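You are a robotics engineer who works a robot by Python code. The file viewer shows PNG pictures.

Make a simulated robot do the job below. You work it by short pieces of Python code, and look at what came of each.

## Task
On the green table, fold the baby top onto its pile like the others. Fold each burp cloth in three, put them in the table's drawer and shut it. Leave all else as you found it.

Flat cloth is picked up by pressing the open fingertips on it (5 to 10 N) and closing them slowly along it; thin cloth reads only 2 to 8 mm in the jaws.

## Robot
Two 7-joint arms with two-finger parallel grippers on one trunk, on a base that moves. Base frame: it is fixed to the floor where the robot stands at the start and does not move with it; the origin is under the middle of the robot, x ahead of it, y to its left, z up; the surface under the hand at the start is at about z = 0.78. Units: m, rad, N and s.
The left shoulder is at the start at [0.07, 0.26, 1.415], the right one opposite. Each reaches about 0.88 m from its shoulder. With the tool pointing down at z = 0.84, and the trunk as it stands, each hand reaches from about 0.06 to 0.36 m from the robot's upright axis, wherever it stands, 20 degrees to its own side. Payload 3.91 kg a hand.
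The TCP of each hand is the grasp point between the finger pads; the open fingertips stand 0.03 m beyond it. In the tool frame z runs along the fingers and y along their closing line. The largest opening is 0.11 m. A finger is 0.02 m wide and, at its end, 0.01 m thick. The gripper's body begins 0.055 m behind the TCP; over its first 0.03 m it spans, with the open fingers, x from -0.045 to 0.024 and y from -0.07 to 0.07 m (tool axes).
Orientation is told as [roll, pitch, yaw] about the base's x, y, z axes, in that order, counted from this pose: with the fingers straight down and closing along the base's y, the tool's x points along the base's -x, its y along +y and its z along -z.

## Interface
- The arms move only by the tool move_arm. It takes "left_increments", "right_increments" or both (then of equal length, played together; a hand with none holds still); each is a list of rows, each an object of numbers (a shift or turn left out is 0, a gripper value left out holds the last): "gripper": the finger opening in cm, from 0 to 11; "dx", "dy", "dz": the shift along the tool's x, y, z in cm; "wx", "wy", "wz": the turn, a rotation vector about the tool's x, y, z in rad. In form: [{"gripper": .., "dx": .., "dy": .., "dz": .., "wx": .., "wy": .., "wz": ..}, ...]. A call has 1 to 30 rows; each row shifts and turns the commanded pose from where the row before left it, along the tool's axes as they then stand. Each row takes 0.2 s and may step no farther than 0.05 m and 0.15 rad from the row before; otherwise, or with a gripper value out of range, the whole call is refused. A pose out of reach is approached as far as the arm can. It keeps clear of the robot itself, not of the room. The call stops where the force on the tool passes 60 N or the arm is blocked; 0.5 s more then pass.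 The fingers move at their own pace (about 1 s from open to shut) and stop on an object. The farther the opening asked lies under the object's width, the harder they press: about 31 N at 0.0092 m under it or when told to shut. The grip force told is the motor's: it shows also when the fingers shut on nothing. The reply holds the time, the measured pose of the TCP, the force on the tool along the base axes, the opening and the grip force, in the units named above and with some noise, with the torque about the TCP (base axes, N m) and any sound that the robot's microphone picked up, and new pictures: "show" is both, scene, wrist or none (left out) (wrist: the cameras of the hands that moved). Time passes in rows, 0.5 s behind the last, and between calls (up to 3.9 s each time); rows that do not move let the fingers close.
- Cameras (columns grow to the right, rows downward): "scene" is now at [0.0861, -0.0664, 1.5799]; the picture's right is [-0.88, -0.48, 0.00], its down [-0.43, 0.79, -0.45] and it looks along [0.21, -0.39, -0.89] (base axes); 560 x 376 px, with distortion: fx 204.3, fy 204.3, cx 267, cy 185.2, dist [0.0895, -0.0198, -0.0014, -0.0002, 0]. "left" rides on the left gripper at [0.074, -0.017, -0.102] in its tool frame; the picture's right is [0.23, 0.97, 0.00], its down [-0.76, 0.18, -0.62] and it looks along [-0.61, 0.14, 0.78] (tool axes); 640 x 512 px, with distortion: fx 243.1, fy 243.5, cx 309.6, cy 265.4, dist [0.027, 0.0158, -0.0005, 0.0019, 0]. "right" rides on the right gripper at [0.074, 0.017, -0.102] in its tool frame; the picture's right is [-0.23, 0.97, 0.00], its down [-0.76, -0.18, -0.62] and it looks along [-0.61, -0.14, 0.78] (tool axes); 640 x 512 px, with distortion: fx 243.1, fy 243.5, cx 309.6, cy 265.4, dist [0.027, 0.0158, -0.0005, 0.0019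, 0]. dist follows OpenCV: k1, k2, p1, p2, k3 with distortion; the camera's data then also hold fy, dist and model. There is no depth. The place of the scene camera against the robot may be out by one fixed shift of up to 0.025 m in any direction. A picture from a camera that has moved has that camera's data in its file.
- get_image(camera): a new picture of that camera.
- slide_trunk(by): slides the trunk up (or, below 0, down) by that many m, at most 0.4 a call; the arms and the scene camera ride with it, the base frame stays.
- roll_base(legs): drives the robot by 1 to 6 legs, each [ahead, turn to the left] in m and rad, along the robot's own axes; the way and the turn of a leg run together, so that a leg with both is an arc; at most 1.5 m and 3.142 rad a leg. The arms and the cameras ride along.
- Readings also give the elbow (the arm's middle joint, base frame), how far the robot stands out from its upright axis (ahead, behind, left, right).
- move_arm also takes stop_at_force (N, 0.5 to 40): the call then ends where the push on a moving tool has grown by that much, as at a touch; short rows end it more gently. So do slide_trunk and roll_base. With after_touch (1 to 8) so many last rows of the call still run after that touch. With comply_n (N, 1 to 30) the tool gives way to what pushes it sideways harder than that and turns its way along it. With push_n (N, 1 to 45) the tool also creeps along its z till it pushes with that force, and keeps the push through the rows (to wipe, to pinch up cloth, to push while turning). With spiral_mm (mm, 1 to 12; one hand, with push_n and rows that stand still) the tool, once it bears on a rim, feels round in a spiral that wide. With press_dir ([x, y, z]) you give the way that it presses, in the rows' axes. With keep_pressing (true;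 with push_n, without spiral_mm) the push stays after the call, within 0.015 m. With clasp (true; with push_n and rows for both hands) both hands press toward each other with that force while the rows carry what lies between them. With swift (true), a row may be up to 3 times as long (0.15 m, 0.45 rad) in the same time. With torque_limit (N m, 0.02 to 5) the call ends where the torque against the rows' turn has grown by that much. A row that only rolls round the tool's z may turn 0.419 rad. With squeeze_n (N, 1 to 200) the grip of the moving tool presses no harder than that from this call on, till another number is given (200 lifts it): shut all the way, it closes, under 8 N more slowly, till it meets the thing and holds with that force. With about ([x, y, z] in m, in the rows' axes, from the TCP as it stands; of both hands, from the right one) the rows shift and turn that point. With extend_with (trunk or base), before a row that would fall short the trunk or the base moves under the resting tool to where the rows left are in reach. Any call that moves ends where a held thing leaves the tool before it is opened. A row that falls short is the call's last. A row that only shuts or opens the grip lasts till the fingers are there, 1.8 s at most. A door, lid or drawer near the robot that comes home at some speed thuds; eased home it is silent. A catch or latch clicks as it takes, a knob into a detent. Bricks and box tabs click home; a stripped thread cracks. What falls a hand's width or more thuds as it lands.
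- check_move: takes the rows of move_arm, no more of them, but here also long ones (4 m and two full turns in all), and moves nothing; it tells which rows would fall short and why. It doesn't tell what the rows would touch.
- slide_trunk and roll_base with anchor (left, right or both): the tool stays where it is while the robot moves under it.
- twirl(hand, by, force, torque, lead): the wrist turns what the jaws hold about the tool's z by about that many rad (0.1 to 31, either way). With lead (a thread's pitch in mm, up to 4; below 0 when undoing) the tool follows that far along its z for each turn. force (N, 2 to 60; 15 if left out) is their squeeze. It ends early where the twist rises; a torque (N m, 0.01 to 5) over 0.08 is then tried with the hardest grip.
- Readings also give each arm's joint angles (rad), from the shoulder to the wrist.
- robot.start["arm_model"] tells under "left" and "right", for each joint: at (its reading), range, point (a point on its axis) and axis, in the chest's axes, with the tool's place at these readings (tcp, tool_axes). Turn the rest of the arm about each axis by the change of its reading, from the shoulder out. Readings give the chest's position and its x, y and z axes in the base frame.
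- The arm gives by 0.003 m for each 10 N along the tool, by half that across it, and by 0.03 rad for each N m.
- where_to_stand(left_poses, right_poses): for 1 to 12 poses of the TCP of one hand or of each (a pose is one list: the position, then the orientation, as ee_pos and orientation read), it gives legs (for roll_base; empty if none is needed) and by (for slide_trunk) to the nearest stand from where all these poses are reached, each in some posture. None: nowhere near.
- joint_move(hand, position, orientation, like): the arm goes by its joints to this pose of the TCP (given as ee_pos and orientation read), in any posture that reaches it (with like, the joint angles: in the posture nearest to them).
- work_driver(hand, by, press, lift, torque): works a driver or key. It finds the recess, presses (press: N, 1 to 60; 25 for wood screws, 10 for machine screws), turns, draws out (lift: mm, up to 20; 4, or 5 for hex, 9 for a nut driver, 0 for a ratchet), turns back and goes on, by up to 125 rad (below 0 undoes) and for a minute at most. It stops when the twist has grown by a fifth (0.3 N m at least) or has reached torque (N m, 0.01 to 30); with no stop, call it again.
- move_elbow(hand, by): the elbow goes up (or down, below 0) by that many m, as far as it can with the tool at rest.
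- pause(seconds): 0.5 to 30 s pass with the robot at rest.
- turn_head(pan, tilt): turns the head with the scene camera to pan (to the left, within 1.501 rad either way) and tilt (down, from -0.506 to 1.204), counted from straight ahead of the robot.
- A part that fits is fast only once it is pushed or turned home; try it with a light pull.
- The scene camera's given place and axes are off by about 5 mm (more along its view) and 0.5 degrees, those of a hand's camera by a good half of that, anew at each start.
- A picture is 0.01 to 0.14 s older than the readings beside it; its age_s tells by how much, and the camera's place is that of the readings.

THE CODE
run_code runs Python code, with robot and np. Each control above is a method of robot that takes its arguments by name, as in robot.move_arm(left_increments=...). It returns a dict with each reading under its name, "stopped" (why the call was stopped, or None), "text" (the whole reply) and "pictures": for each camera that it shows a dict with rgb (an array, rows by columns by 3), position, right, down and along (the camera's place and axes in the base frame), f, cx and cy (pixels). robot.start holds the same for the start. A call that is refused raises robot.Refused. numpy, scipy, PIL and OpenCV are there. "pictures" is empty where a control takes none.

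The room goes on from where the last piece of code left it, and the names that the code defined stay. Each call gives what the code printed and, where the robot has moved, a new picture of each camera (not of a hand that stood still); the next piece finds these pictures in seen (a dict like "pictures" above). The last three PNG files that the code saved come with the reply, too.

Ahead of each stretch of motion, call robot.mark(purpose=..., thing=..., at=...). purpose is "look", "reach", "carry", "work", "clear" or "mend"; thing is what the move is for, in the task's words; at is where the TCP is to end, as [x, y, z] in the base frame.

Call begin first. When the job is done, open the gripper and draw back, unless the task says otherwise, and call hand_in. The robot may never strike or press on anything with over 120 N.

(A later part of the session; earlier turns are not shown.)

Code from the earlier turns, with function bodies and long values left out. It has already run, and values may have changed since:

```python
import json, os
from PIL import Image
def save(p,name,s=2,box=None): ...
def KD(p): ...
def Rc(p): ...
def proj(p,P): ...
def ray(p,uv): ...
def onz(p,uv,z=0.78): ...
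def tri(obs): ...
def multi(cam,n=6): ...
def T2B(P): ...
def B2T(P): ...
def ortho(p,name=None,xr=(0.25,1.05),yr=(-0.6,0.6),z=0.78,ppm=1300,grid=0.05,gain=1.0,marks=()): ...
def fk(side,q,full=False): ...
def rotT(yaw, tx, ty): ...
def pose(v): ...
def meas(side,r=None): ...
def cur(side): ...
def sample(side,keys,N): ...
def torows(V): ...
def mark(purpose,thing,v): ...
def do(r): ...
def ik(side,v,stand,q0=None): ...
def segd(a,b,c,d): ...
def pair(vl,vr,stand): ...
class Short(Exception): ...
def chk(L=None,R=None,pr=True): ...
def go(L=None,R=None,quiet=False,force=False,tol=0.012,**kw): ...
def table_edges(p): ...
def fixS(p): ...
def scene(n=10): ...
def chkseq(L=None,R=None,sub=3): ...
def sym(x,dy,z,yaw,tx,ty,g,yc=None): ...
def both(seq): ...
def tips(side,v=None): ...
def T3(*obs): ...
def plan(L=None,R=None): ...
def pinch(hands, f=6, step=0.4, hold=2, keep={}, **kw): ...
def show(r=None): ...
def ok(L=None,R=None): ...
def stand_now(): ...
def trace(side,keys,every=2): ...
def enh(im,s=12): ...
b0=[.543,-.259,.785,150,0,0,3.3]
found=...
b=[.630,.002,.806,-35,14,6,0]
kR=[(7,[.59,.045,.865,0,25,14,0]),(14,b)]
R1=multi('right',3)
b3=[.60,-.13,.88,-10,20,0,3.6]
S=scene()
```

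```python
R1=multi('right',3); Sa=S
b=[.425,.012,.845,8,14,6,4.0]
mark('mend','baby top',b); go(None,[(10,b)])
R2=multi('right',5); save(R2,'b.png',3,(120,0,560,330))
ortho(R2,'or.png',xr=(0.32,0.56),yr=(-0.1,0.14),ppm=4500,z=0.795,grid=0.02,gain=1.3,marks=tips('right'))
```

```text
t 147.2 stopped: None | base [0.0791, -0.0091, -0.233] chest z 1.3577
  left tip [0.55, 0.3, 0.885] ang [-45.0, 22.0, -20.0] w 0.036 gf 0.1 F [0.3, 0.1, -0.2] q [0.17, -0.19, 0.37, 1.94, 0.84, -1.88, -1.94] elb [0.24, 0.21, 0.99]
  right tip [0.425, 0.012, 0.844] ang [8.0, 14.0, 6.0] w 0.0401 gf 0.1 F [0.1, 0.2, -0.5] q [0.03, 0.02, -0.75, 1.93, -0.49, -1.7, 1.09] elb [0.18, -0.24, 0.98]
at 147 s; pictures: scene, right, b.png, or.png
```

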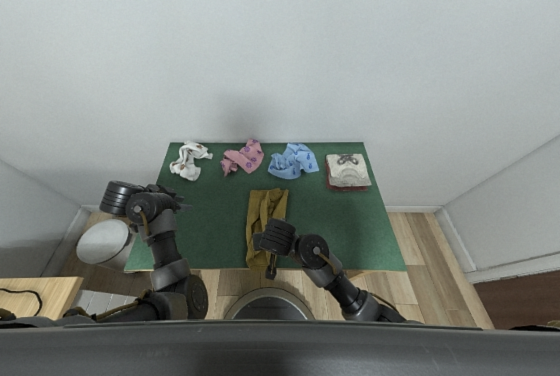

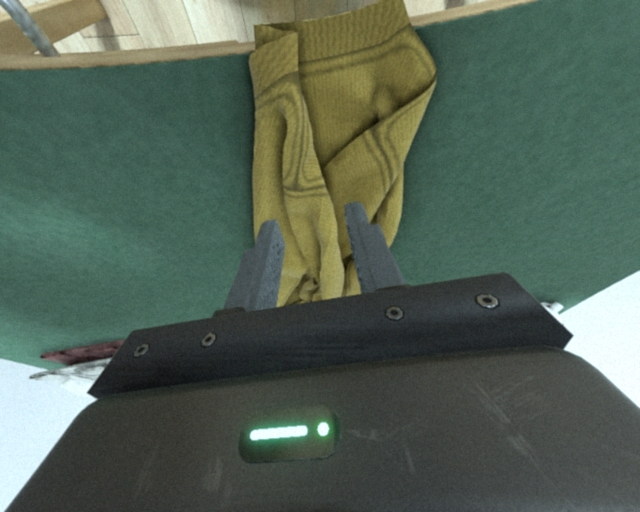

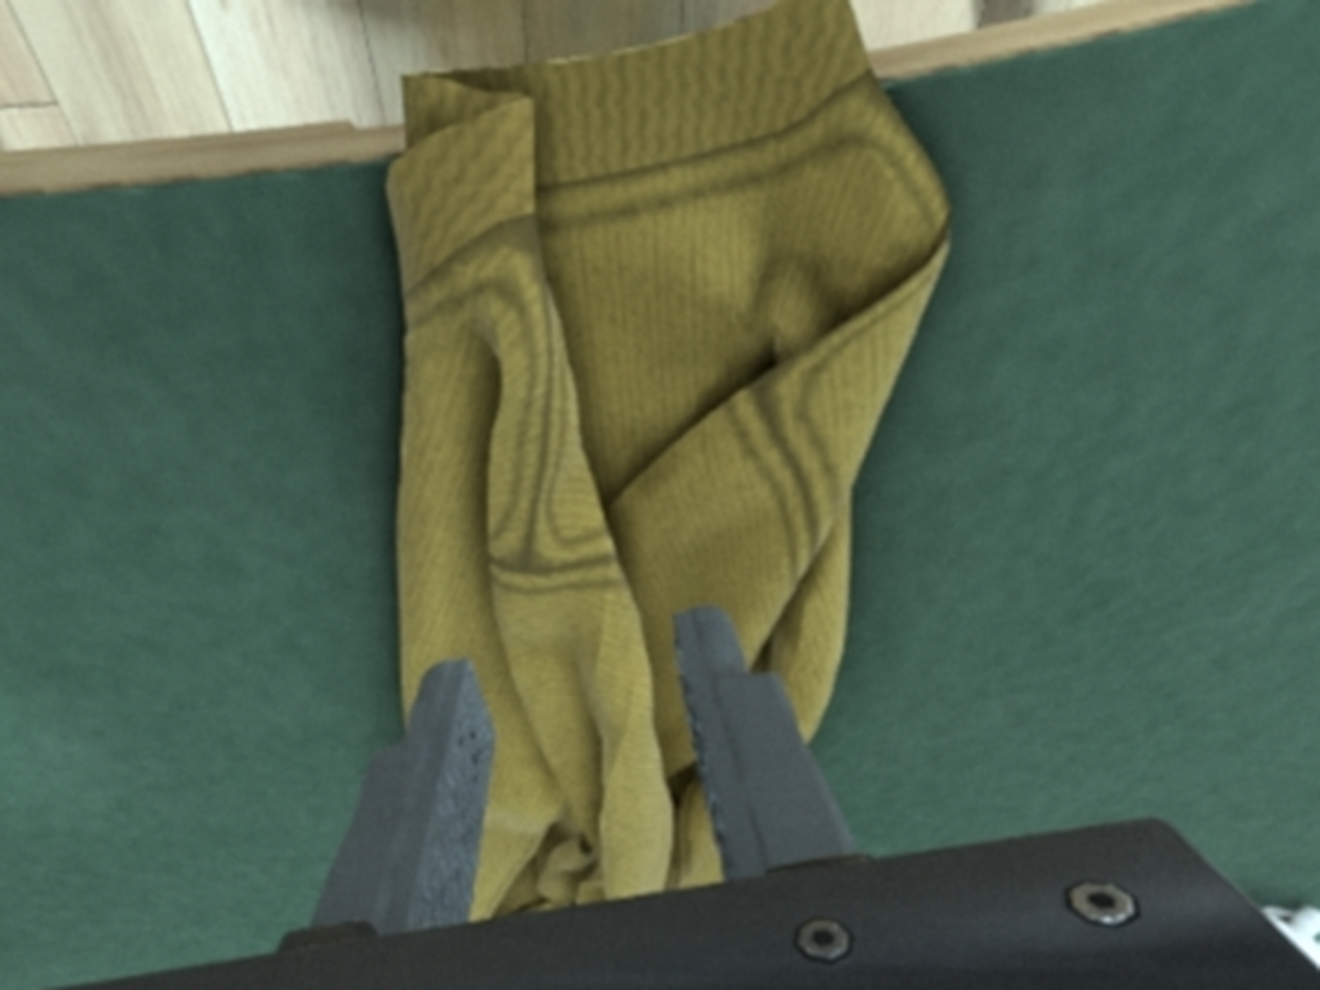

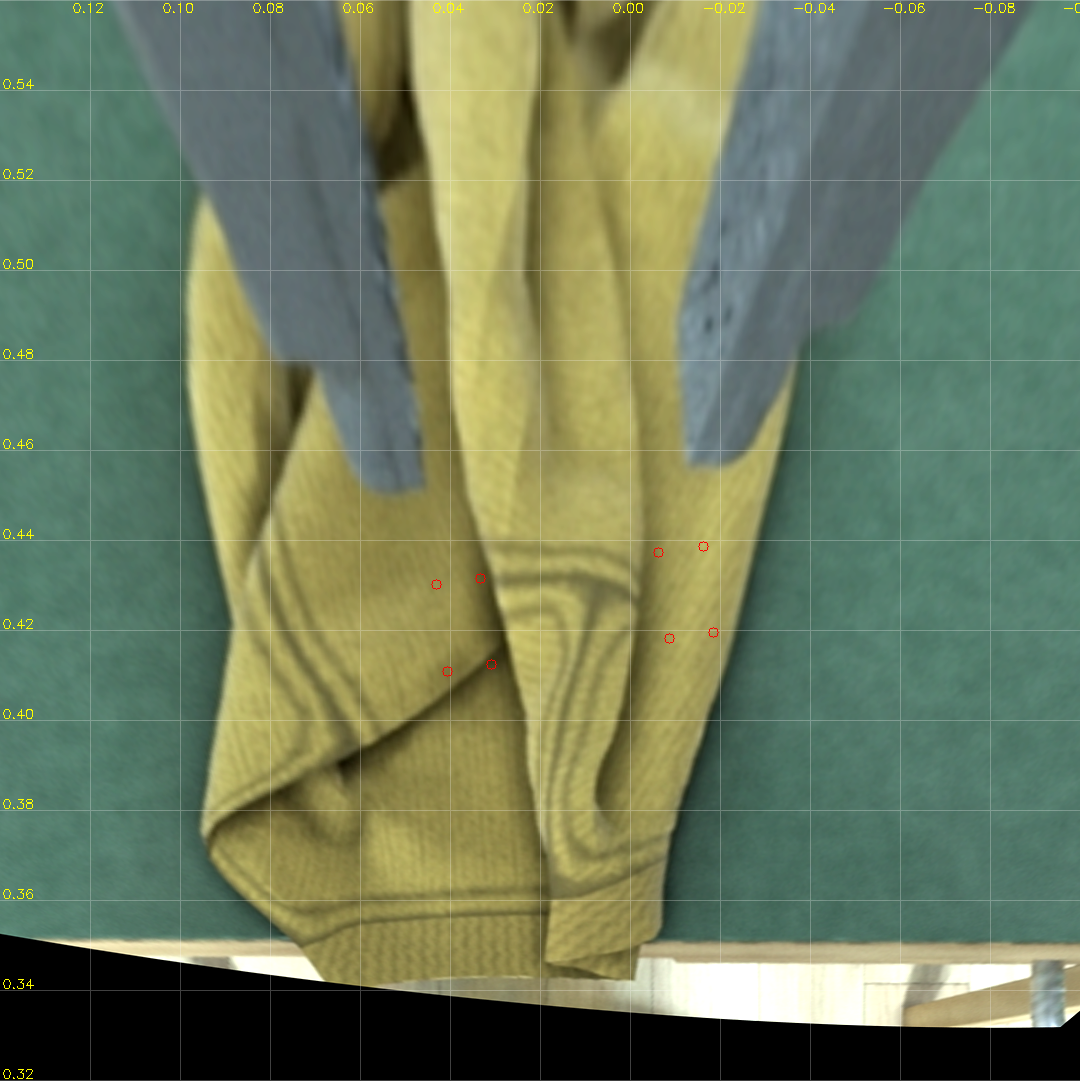

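```python
b=[.420,.012,.794,5,6,2,4.0]
go(None,[(6,b)],quiet=True)
R3=multi('right',3)
go(None,[(1,b),(6,b[:6]+[1.35]),(7,b[:6]+[0]),(9,b[:6]+[0])])
R4=multi('right',3)
Image.fromarray(np.hstack([R3['rgb'][20:330,170:470],R4['rgb'][20:330,170:470]])).resize((1800,930),Image.LANCZOS).save('b.png')
```

```text
t 166.2 stopped: None | base [0.0791, -0.0091, -0.233] chest z 1.3577
  left tip [0.55, 0.3, 0.885] ang [-45.0, 22.0, -20.0] w 0.036 gf 0.1 F [0.0, -0.1, -0.2] q [0.17, -0.19, 0.37, 1.94, 0.84, -1.88, -1.94] elb [0.24, 0.21, 0.99]
  right tip [0.419, 0.013, 0.794] ang [5.0, 6.0, 2.0] w 0.0037 gf 4.6 F [0.0, 0.4, -0.2] q [0.03, -0.04, -0.7, 1.72, -0.45, -1.68, 1.05] elb [0.19, -0.22, 0.98]
at 166 s; pictures: scene, right, b.png
```

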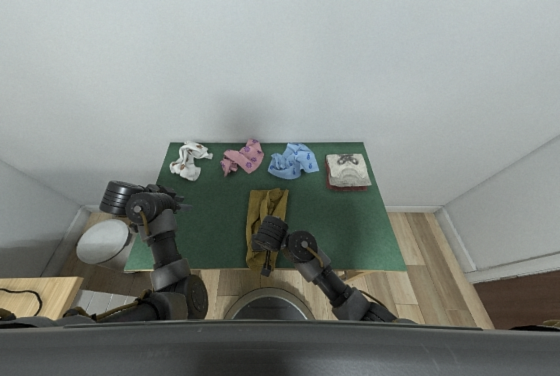

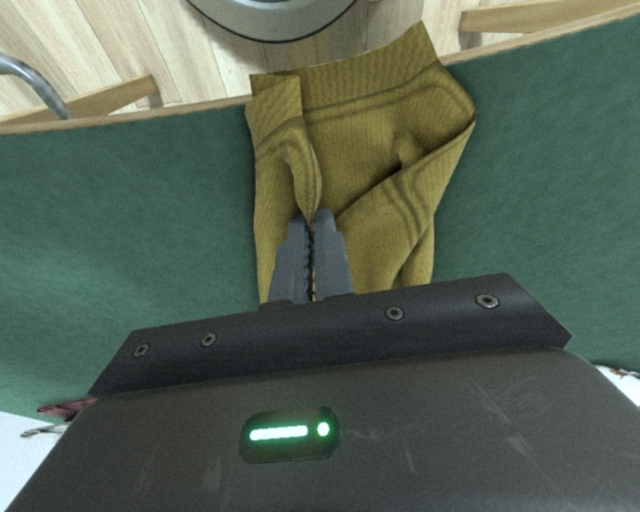

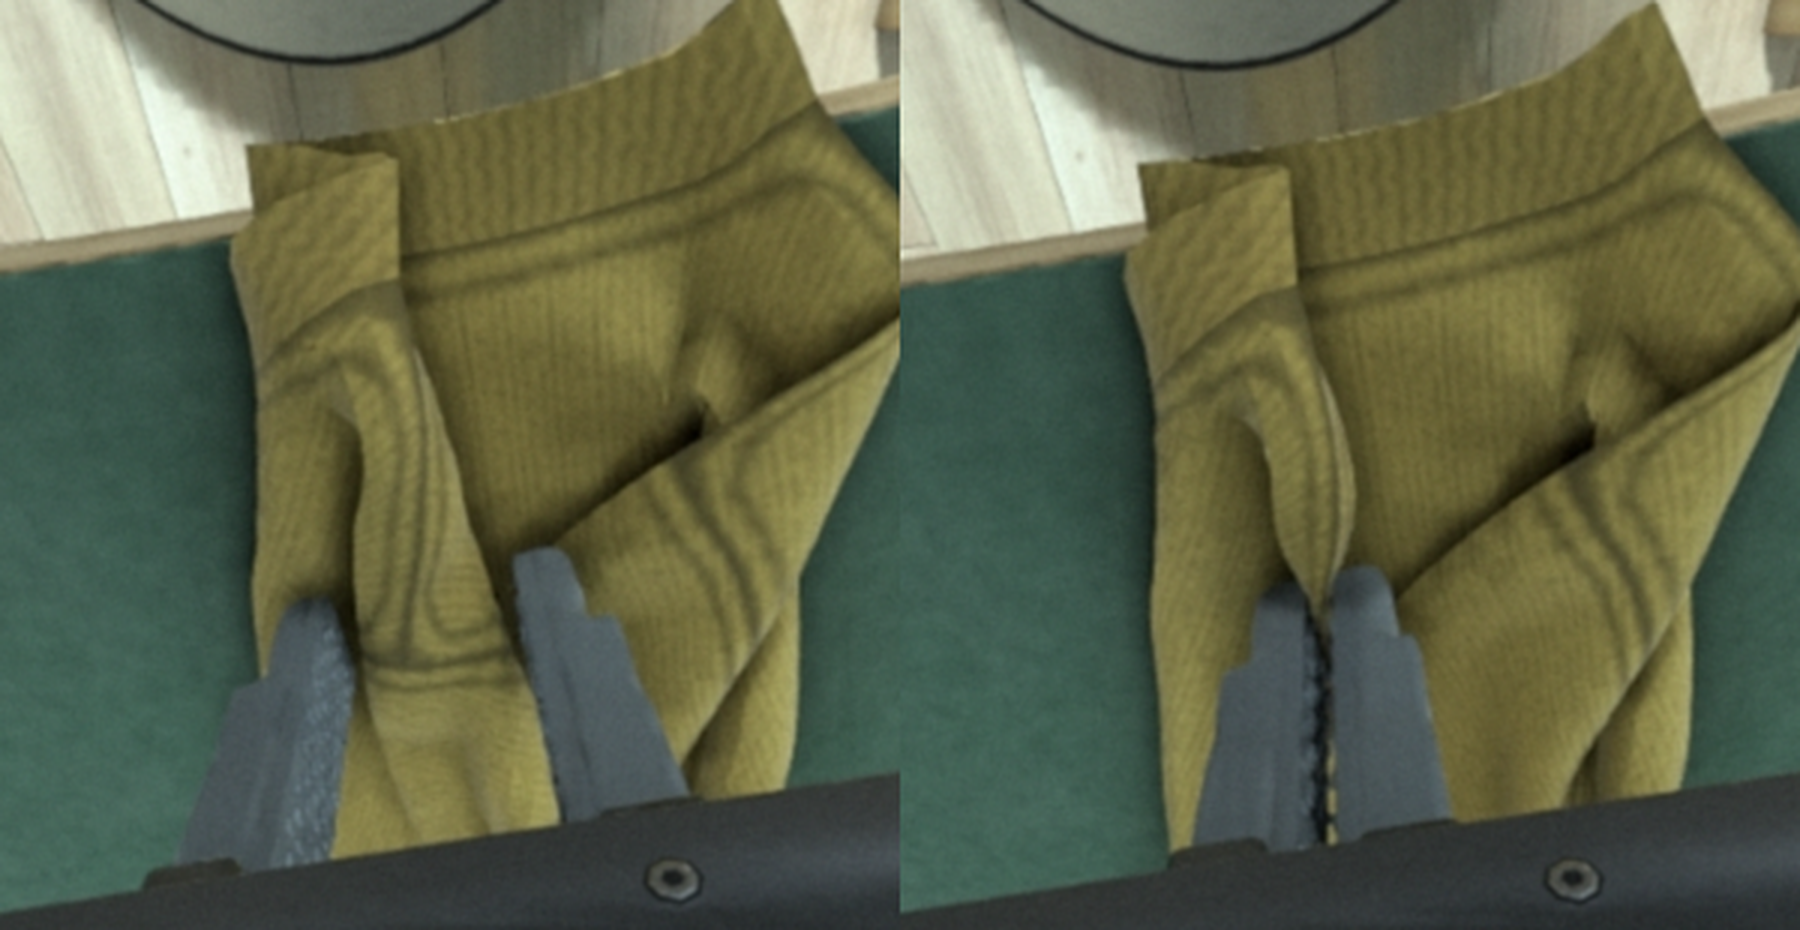

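```python
b=[.380,-.060,.813,-15,8,0,0]
mark('mend','baby top',b); go(None,[(4,[.408,-.008,.818,0,8,0,0]),(10,b)])
R3=multi('right',3); save(R3,'b.png',3,(140,0,580,330))
S=scene(); ortho(S,'o.png',xr=(0.3,0.72),yr=(-0.2,0.25),ppm=2500,gain=1.3,z=0.79,grid=0.025)
```

```text
t 168.6 stopped: None | base [0.0791, -0.0091, -0.233] chest z 1.3577
  left tip [0.55, 0.3, 0.885] ang [-45.0, 22.0, -20.0] w 0.036 gf 0.0 F [0.2, -0.4, -0.3] q [0.17, -0.19, 0.37, 1.94, 0.84, -1.88, -1.94] elb [0.24, 0.21, 0.99]
  right tip [0.381, -0.06, 0.813] ang [-15.0, 8.0, -0.0] w 0.0037 gf 4.5 F [0.3, 0.4, -0.3] q [-0.09, 0.12, -0.71, 2.0, -0.33, -1.76, 1.3] elb [0.14, -0.28, 0.98]
at 169 s; pictures: scene, right, b.png, o.png
```

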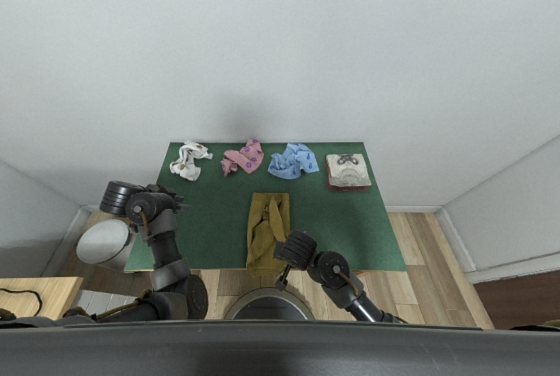

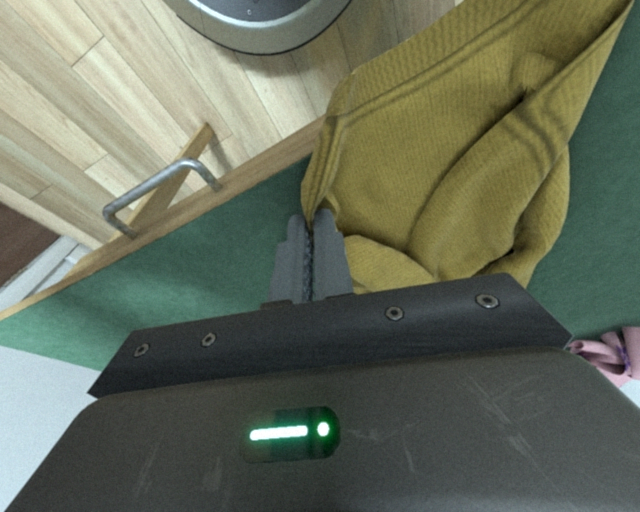

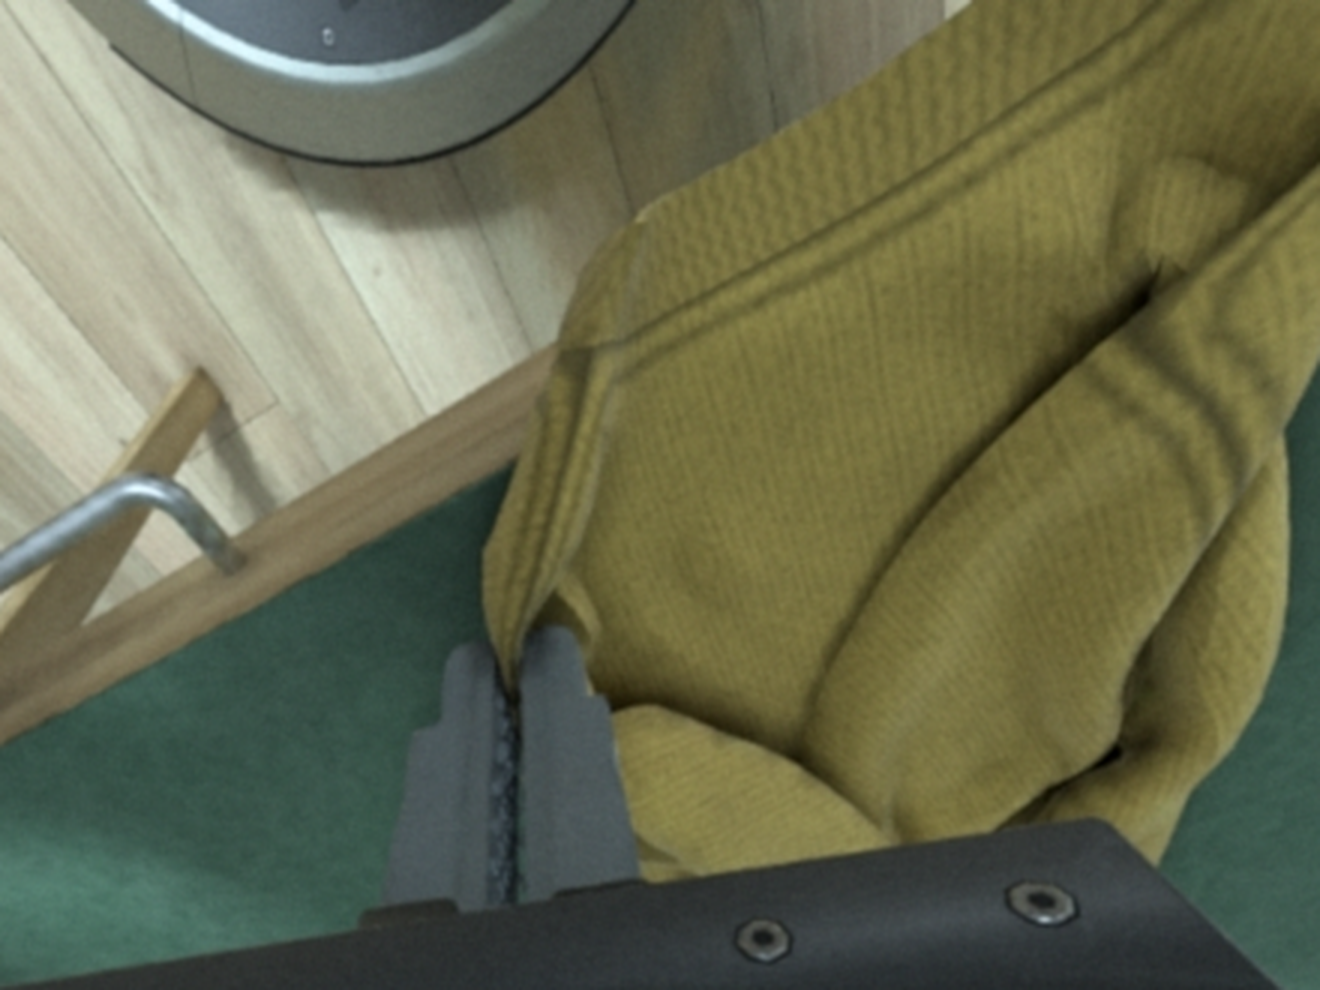

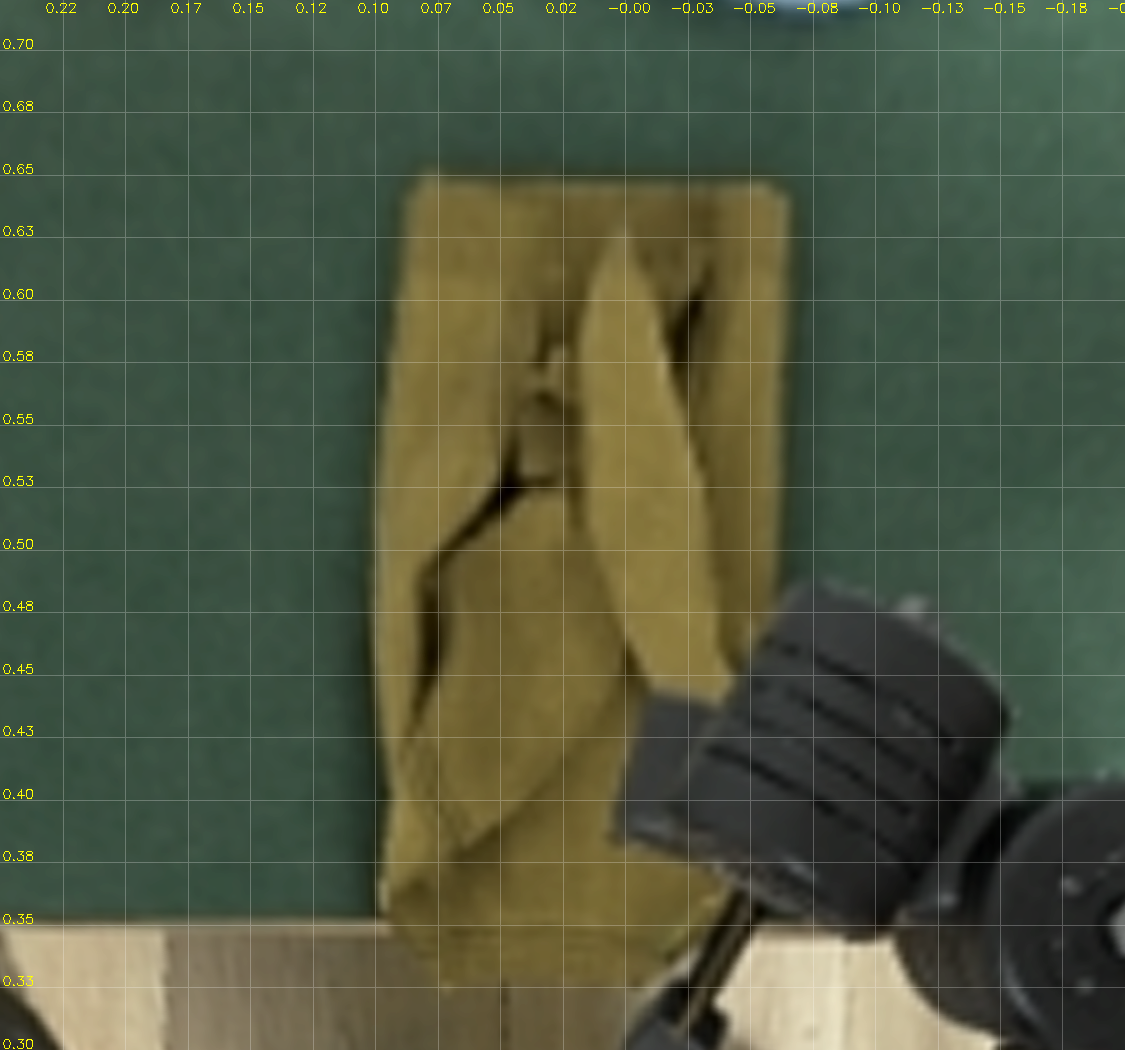

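```python
b=[.378,-.040,.798,-15,6,0,0]
go(None,[(5,b)],quiet=True)
b3=[.40,-.17,.87,30,22,10,3.6]
mark('clear','baby top',b3); go(None,[(2,[.378,-.034,.799,-15,6,0,2.6]),(4,[.378,-.026,.803,-15,6,0,3.0]),(7,[.378,-.03,.84,-10,14,3,3.4]),(14,b3)])
S=scene(); ortho(S,'o.png',xr=(0.3,0.72),yr=(-0.2,0.25),ppm=2500,gain=1.3,z=0.79,grid=0.025)
R3=multi('right',3); save(R3,'b.png',3,(240,0,640,330))
```

```text
t 173.5 stopped: None | base [0.0791, -0.0091, -0.233] chest z 1.3579
  left tip [0.55, 0.3, 0.885] ang [-45.0, 22.0, -20.0] w 0.036 gf 0.0 F [0.1, -0.6, -0.3] q [0.17, -0.19, 0.37, 1.93, 0.84, -1.88, -1.94] elb [0.24, 0.21, 0.99]
  right tip [0.4, -0.17, 0.87] ang [30.0, 22.0, 10.0] w 0.0371 gf 0.1 F [-0.3, 0.7, -0.1] q [-0.45, -0.16, -0.11, 2.33, 0.23, -1.5, -0.76] elb [0.02, -0.19, 1.01]
  >> the right upper arm leant on something, up to 6 N
at 173 s; pictures: scene, right, o.png, b.png
```

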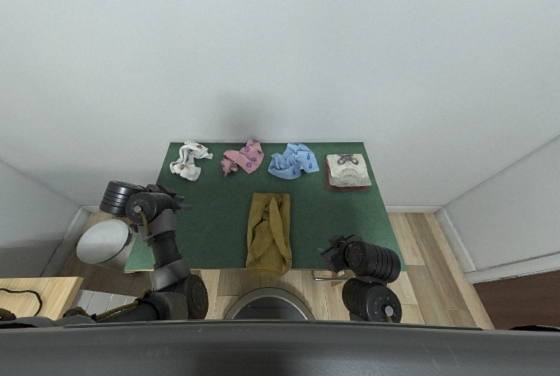

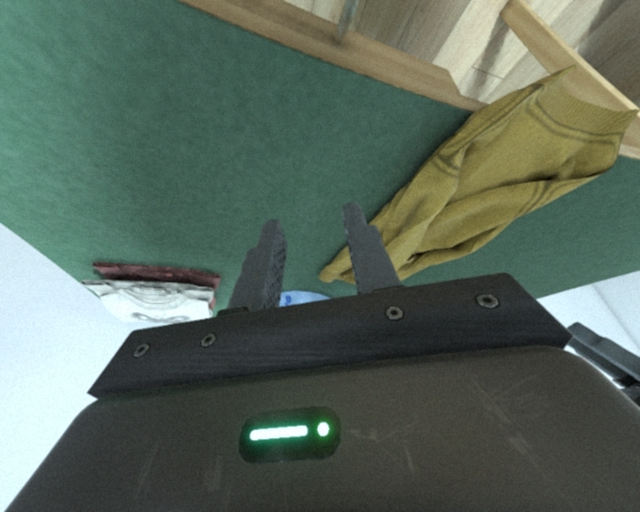

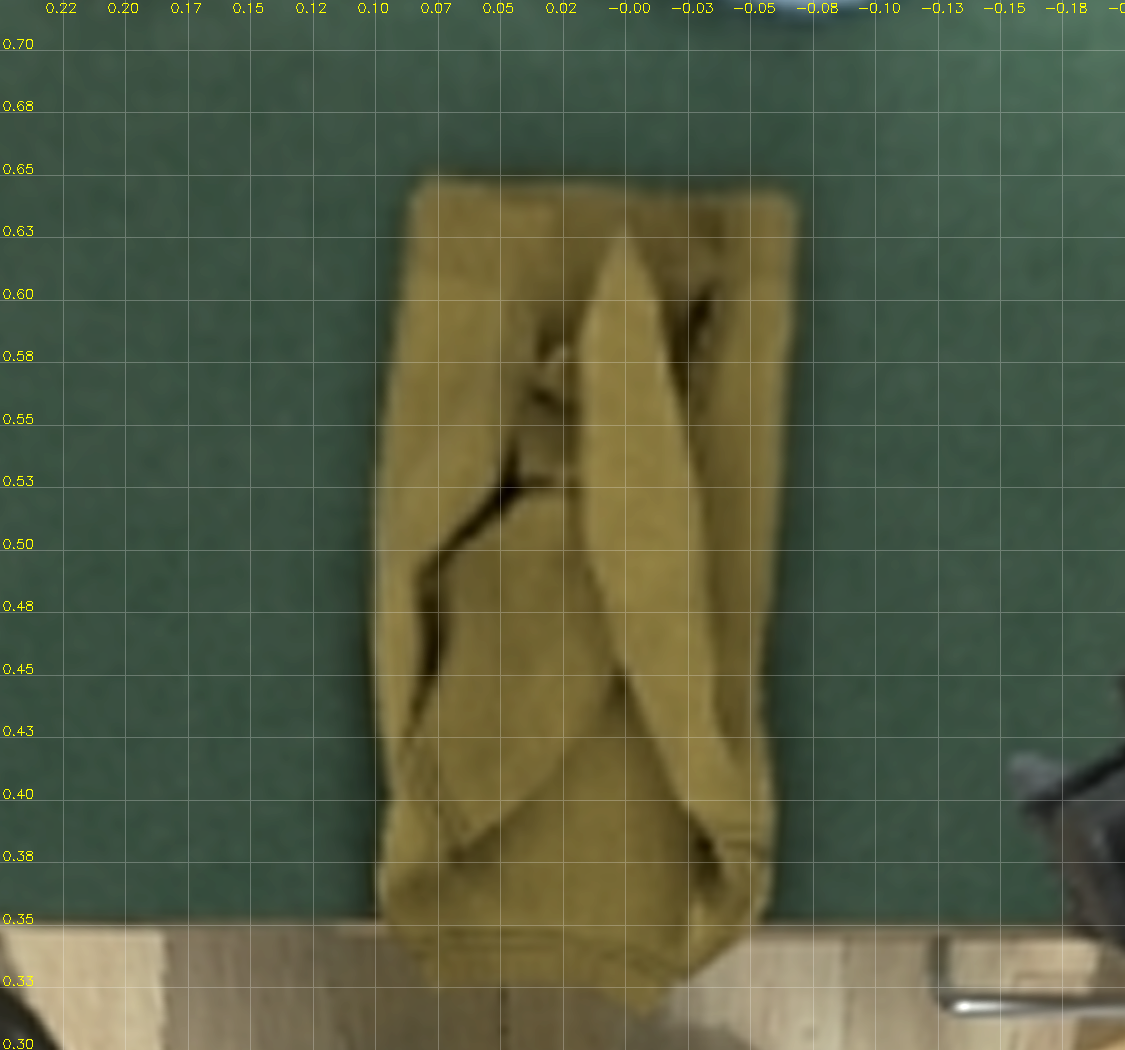

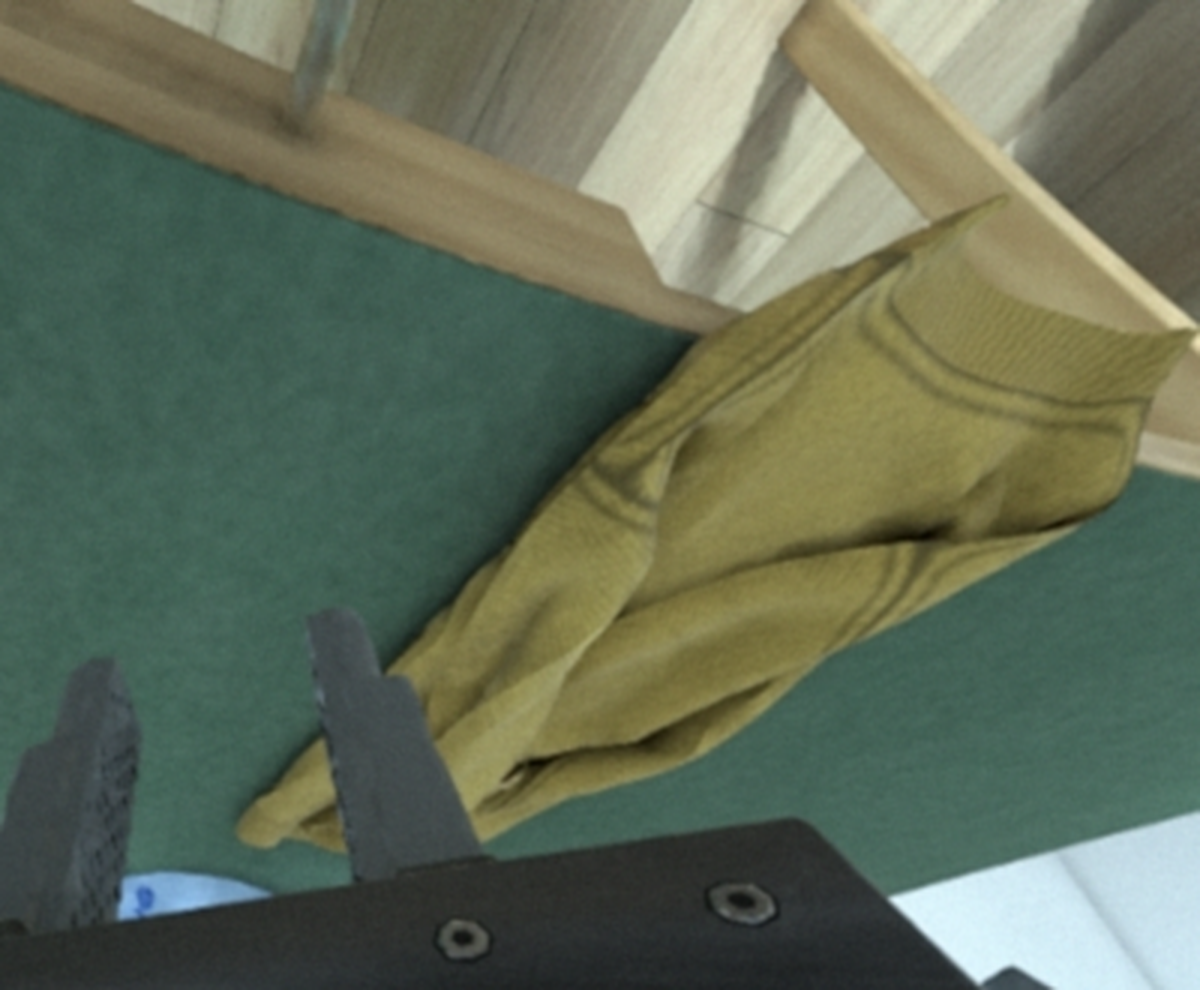

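```python
YC=0.0145
a,b=sym(.375,.068,.822,90,0,6,3.4)
kL=[(8,[.46,.16,.86,-70,14,-14,3.4]),(15,a)]; kR=[(7,[.41,-.12,.85,60,8,10,3.4]),(15,b)]
chk(kL,kR); trace('left',kL,3); trace('right',kR,3)
seq=[sym(.375,.068,.822,90,0,6,3.4),sym(.375,.068,.785,90,0,6,3.4),sym(.405,.068,.845,90,12,8,0),sym(.475,.068,.87,90,15,8,0),sym(.545,.068,.84,90,6,8,0),sym(.564,.068,.81,90,0,8,0)]
chkseq(*both(seq),sub=4)
```

```text
CHECK: every row is in reach
0 [  0.55   0.3    0.88 -44.86  22.28 -20.26] [ 0.17 -0.19  0.37  1.93  0.84 -1.88 -1.94] elb [0.24 0.21 0.99]
3 [  0.53   0.27   0.88 -50.71  20.62 -18.94] [ 0.08 -0.21  0.24  2.    0.8  -1.84 -1.9 ] elb [0.21 0.2  0.99]
6 [  0.49   0.2    0.87 -62.71  16.84 -16.03] [-0.1  -0.15 -0.07  2.1   0.68 -1.74 -1.72] elb [0.14 0.21 0.98]
9 [  0.45   0.15   0.85 -73.3   12.22 -12.87] [-0.16  0.   -0.38  2.12  0.55 -1.71 -1.44] elb [0.12 0.26 0.98]
12 [  0.4    0.1    0.83 -84.32   4.5   -8.46] [-0.12  0.11 -0.65  2.07  0.42 -1.77 -1.22] elb [0.13 0.29 0.98]
15 [ 3.8e-01  8.0e-02  8.2e-01 -9.0e+01  0.0e+00 -6.0e+00] [-0.09  0.1  -0.74  2.01  0.37 -1.82 -1.18] elb [0.14 0.29 0.98]
0 [ 0.4  -0.17  0.87 30.   21.78 10.08] [-0.44 -0.16 -0.11  2.33  0.22 -1.51 -0.75] elb [ 0.02 -0.19  1.01]
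3 [ 0.4  -0.16  0.86 38.86 17.34 10.06] [-0.38 -0.07 -0.18  2.28  0.11 -1.6  -0.67] elb [ 0.04 -0.22  1.  ]
6 [ 0.41 -0.13  0.85 55.39  9.74 10.02] [-0.28 -0.07 -0.24  2.19  0.04 -1.73 -0.81] elb [ 0.08 -0.22  0.99]
9 [ 0.4  -0.1   0.84 69.19  5.25  9.35] [-0.23 -0.08 -0.3   2.11 -0.03 -1.78 -0.91] elb [ 0.09 -0.21  0.98]
12 [ 3.900e-01 -7.000e-02  8.300e-01  8.332e+01  1.590e+00  7.250e+00] [-0.2  -0.06 -0.42  2.04 -0.12 -1.8  -0.94] elb [ 0.1  -0.22  0.98]
15 [ 3.8e-01 -5.0e-02  8.2e-01  9.0e+01  0.0e+00  6.0e+00] [-0.19 -0.05 -0.48  2.   -0.16 -1.81 -0.96] elb [ 0.1  -0.22  0.98]
CHECK: left hand would fall short: row 24 (row 24: the arm would meet the robot's body; short by 0.009 m and 0.035 rad; another posture of the arm reaches the last pose; with extend_with the robot looks for a place from which the rows are in reach)
right hand would fall short: row 23, 24 (row 23: the arm would meet the robot's body; short by 0.009 m and 0.035 rad; another posture of the arm reaches the last pose; with extend_with the robot looks for a place from which the rows are in reach)
at 173 s; pictures: scene
```

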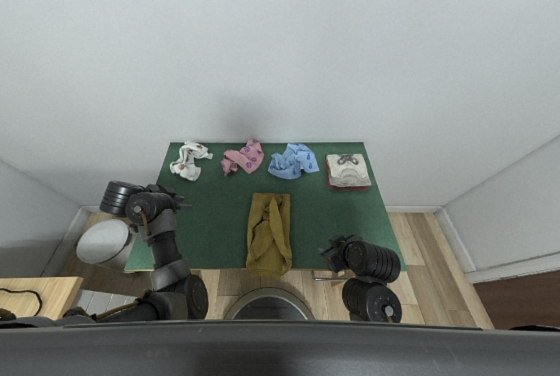

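```python
a,b=sym(.375,.068,.822,90,0,10,3.4)
kL=[(8,[.46,.17,.86,-70,12,-14,3.4]),(15,a)]; kR=[(7,[.41,-.13,.85,60,6,10,3.4]),(15,b)]
mark('reach','baby top',a); go(kL,kR)
def duo(xr,yl,yr_,z,ppm=3500,name='o.png'):
    L1=multi('left',3);R1=multi('right',3)
    i1=ortho(L1,'_a.png',xr=xr,yr=yl,ppm=ppm,z=z,grid=0.02,marks=tips('left'),gain=1.1)
    i2=ortho(R1,'_b.png',xr=xr,yr=yr_,ppm=ppm,z=z,grid=0.02,marks=tips('right'),gain=1.25)
    os.remove('_a.png');os.remove('_b.png'); Image.fromarray(np.hstack([i1,i2])).save(name); return L1,R1
L1,R1=duo((0.29,0.50),(-0.02,0.16),(-0.13,0.05),0.79,4200)
```

```text
t 176.8 stopped: None | base [0.0791, -0.0091, -0.233] chest z 1.3572
  left tip [0.374, 0.082, 0.822] ang [-90.0, -0.0, -10.0] w 0.033 gf 0.0 F [-0.3, -0.4, 0.2] q [-0.17, 0.04, -0.62, 2.04, 0.37, -1.79, -1.31] elb [0.11, 0.27, 0.98]
  right tip [0.376, -0.054, 0.821] ang [90.0, 0.0, 10.0] w 0.0341 gf 0.0 F [-0.2, 0.1, -0.2] q [-0.24, -0.1, -0.4, 2.02, -0.11, -1.77, -1.1] elb [0.09, -0.2, 0.99]
at 177 s; pictures: scene, right, left, o.png
```

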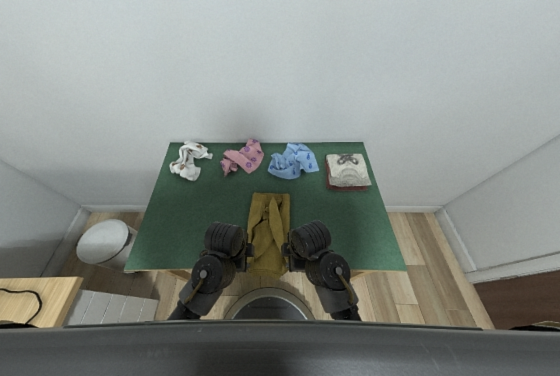

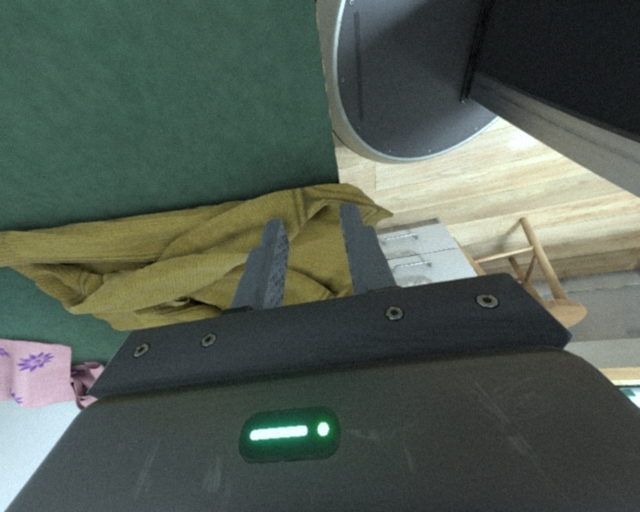

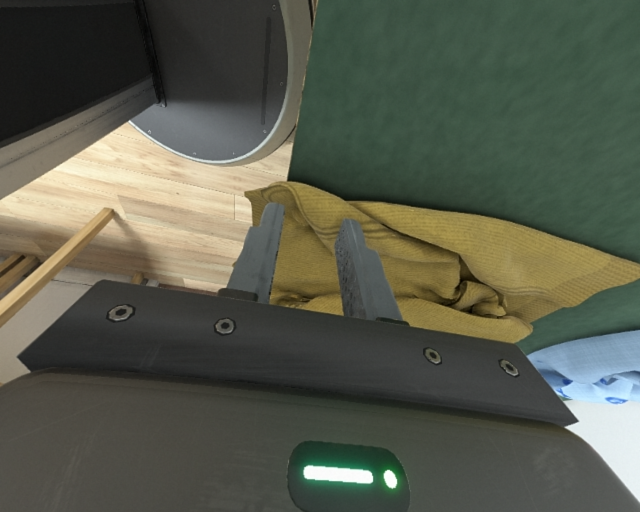

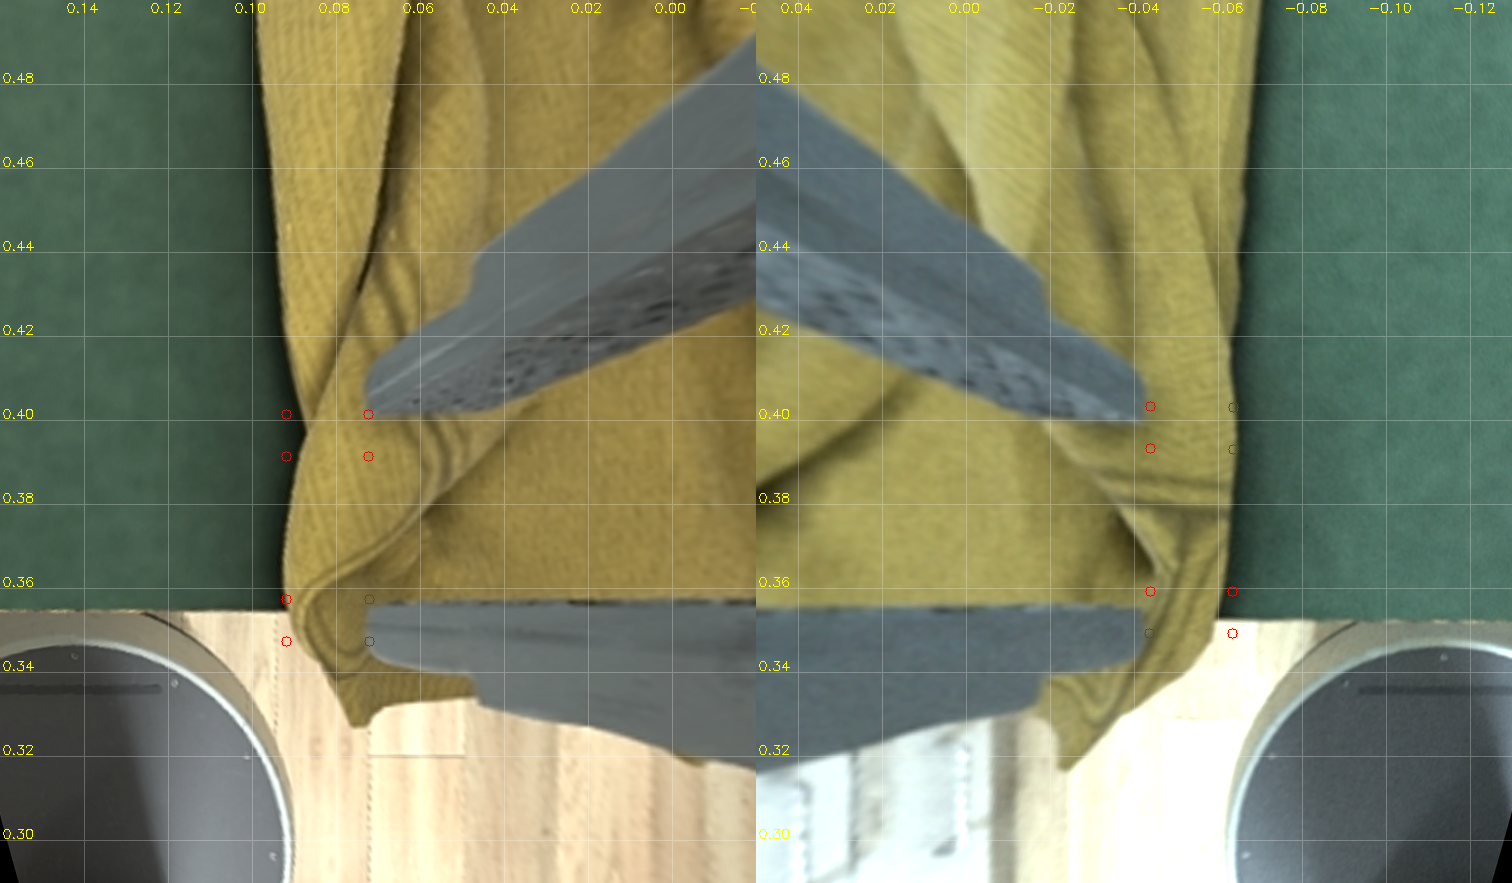

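```python
a,b=sym(.378,.0645,.787,90,0,6,3.5)
go([(6,a)],[(6,b)],quiet=True)
mark('work','baby top',a); pinch(['left','right'],keep={'left':(1,0),'right':(1,0)})
def pic2(box=(170,110,470,330),name='b.png',s=3):
    L1=multi('left',3);R1=multi('right',3); x0,y0,x1,y1=box
    im=Image.fromarray(np.hstack([L1['rgb'][y0:y1,x0:x1],R1['rgb'][y0:y1,x0:x1]])); im.resize((int(im.width*s),int(im.height*s)),Image.LANCZOS).save(name); return L1,R1
_=pic2()
```

```text
t 181.1 stopped: None | base [0.0791, -0.0091, -0.233] chest z 1.3572
  left tip [0.393, 0.078, 0.786] ang [-90.0, 0.0, -6.0] w 0.0021 gf 31.0 F [-1.7, -0.3, 5.4] q [-0.12, 0.03, -0.64, 1.87, 0.35, -1.7, -1.27] elb [0.13, 0.26, 0.98]
  right tip [0.392, -0.049, 0.786] ang [90.0, -0.0, 6.0] w 0.0064 gf 4.3 F [-1.1, 1.4, 5.1] q [-0.16, -0.05, -0.47, 1.86, -0.13, -1.7, -0.99] elb [0.12, -0.22, 0.98]
at 181 s; pictures: scene, right, left, b.png
```

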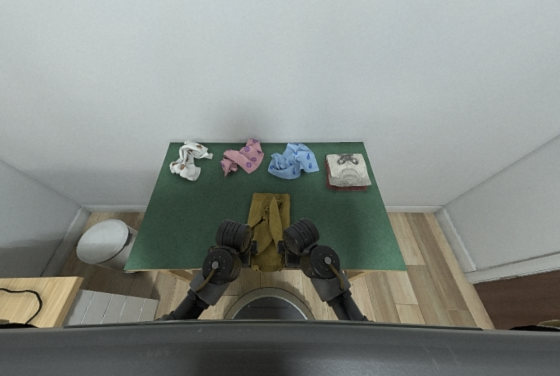

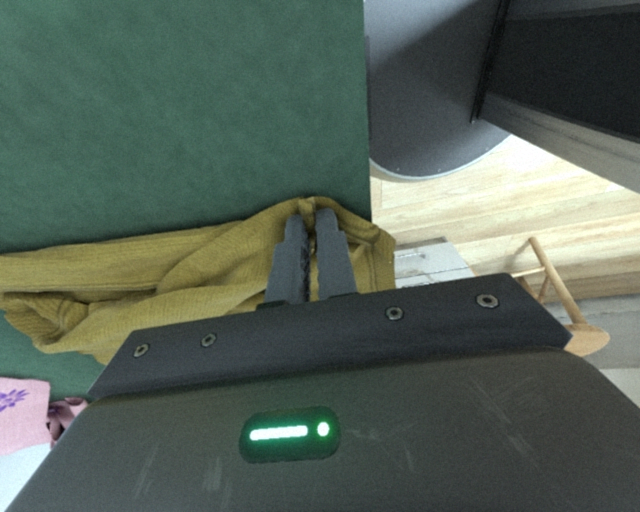

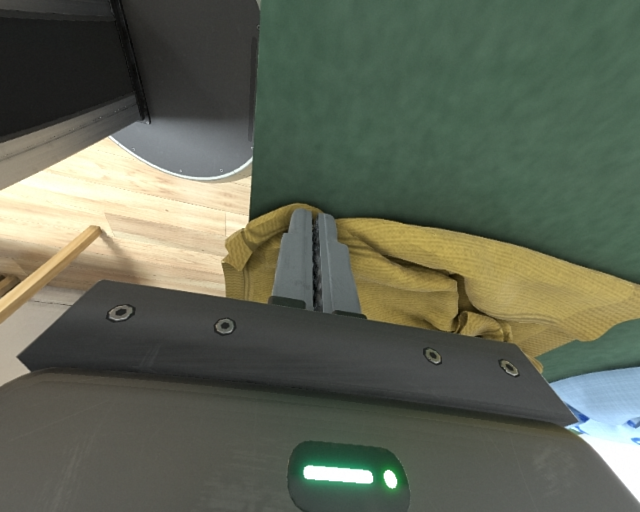

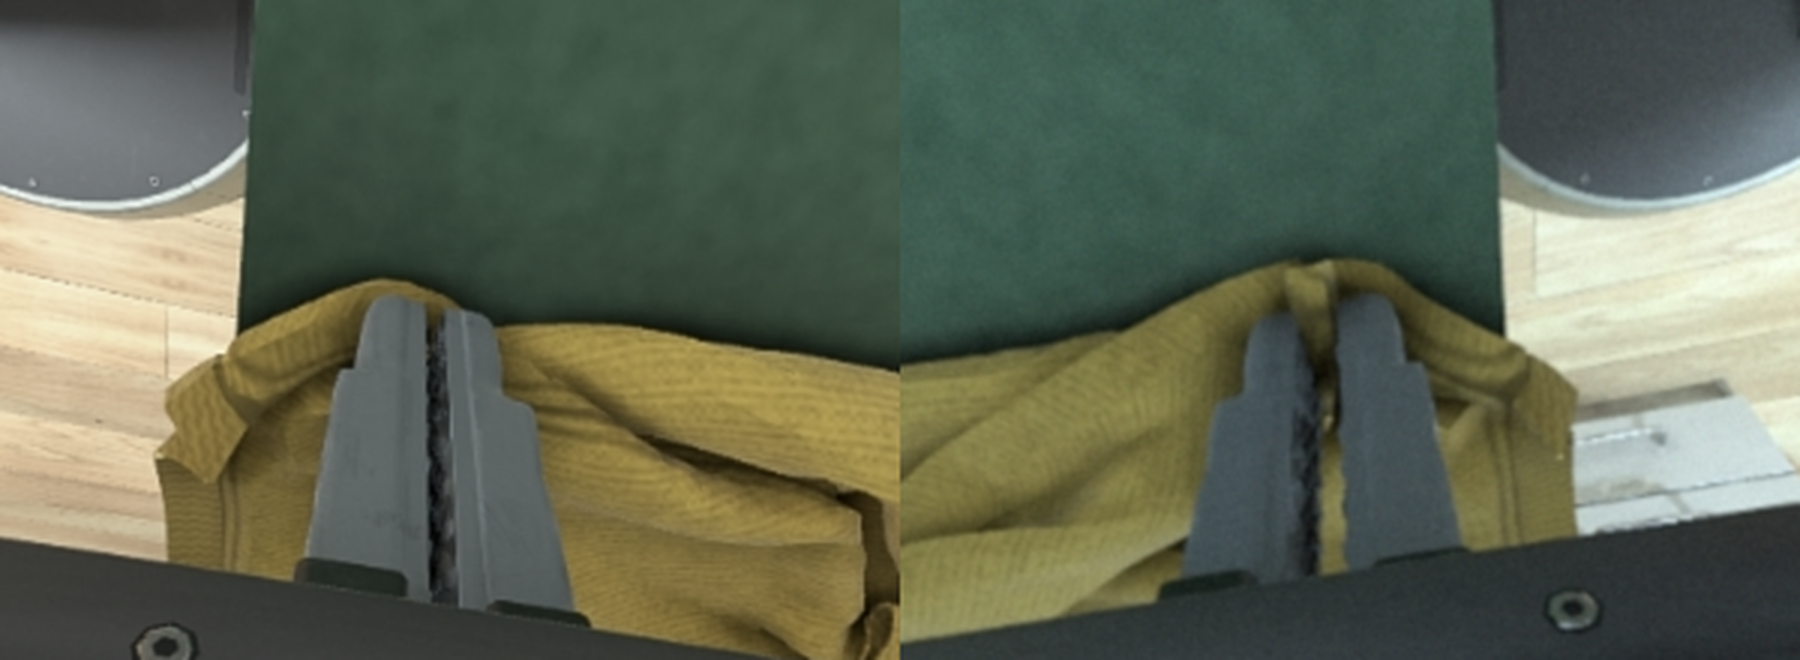

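```python
a,b=sym(.350,.0645,.789,90,0,6,0)
seq=[(a,b),sym(.345,.0645,.79,90,0,6,3.0),sym(.345,.10,.83,70,0,20,4),sym(.332,.145,.81,25,0,35,5),sym(.330,.12,.785,0,0,42,5),sym(.330,.05,.783,0,0,42,5)]
chkseq(*both(seq),sub=4)
seq2=[sym(.345,.10,.83,70,0,20,4),sym(.332,.145,.81,25,0,35,5),sym(.330,.05,.783,0,0,42,5),sym(.36,.052,.85,40,10,42,0),sym(.45,.055,.89,90,15,42,0),sym(.54,.055,.86,140,10,42,0),sym(.565,.052,.815,175,0,42,0)]
chkseq(*both(seq2),sub=4)
```

```text
CHECK: left hand would fall short: row 16, 17, 18, 19, 20, 21, 22, 23, 24 (row 16: the arm would meet the robot's body; short by 0.006 m and 0.07 rad; another posture of the arm reaches the last pose; with extend_with the robot looks for a place from which the rows are in reach)
right hand would fall short: row 16, 17, 18, 19, 20, 21, 22, 23, 24 (row 16: the arm would meet the robot's body; short by 0.003 m and 0.052 rad; another posture of the arm reaches the last pose; with extend_with the robot looks for a place from which the rows are in reach)
CHECK: left hand would fall short: row 8, 9, 10, 11, 12, 13, 14, 15, 16, 17, 18, 19, 20, 21, 22, 23, 24, 25, 26, 27, 28 (row 8: the arm would meet the robot's body; short by 0.005 m and 0.07 rad; another posture of the arm reaches the last pose; with extend_with the robot looks for a place from which the rows are in reach)
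right hand would fall short: row 8, 9, 10, 11, 12, 13, 14, 15, 16, 17, 18, 19, 20, 21, 22, 23, 24, 25, 26, 27, 28 (row 8: the arm would meet the robot's body; short by 0.003 m and 0.052 rad; another posture of the arm reaches the last pose; with extend_with the robot looks for a place from which the rows are in reach)
at 181 s; pictures: scene
```

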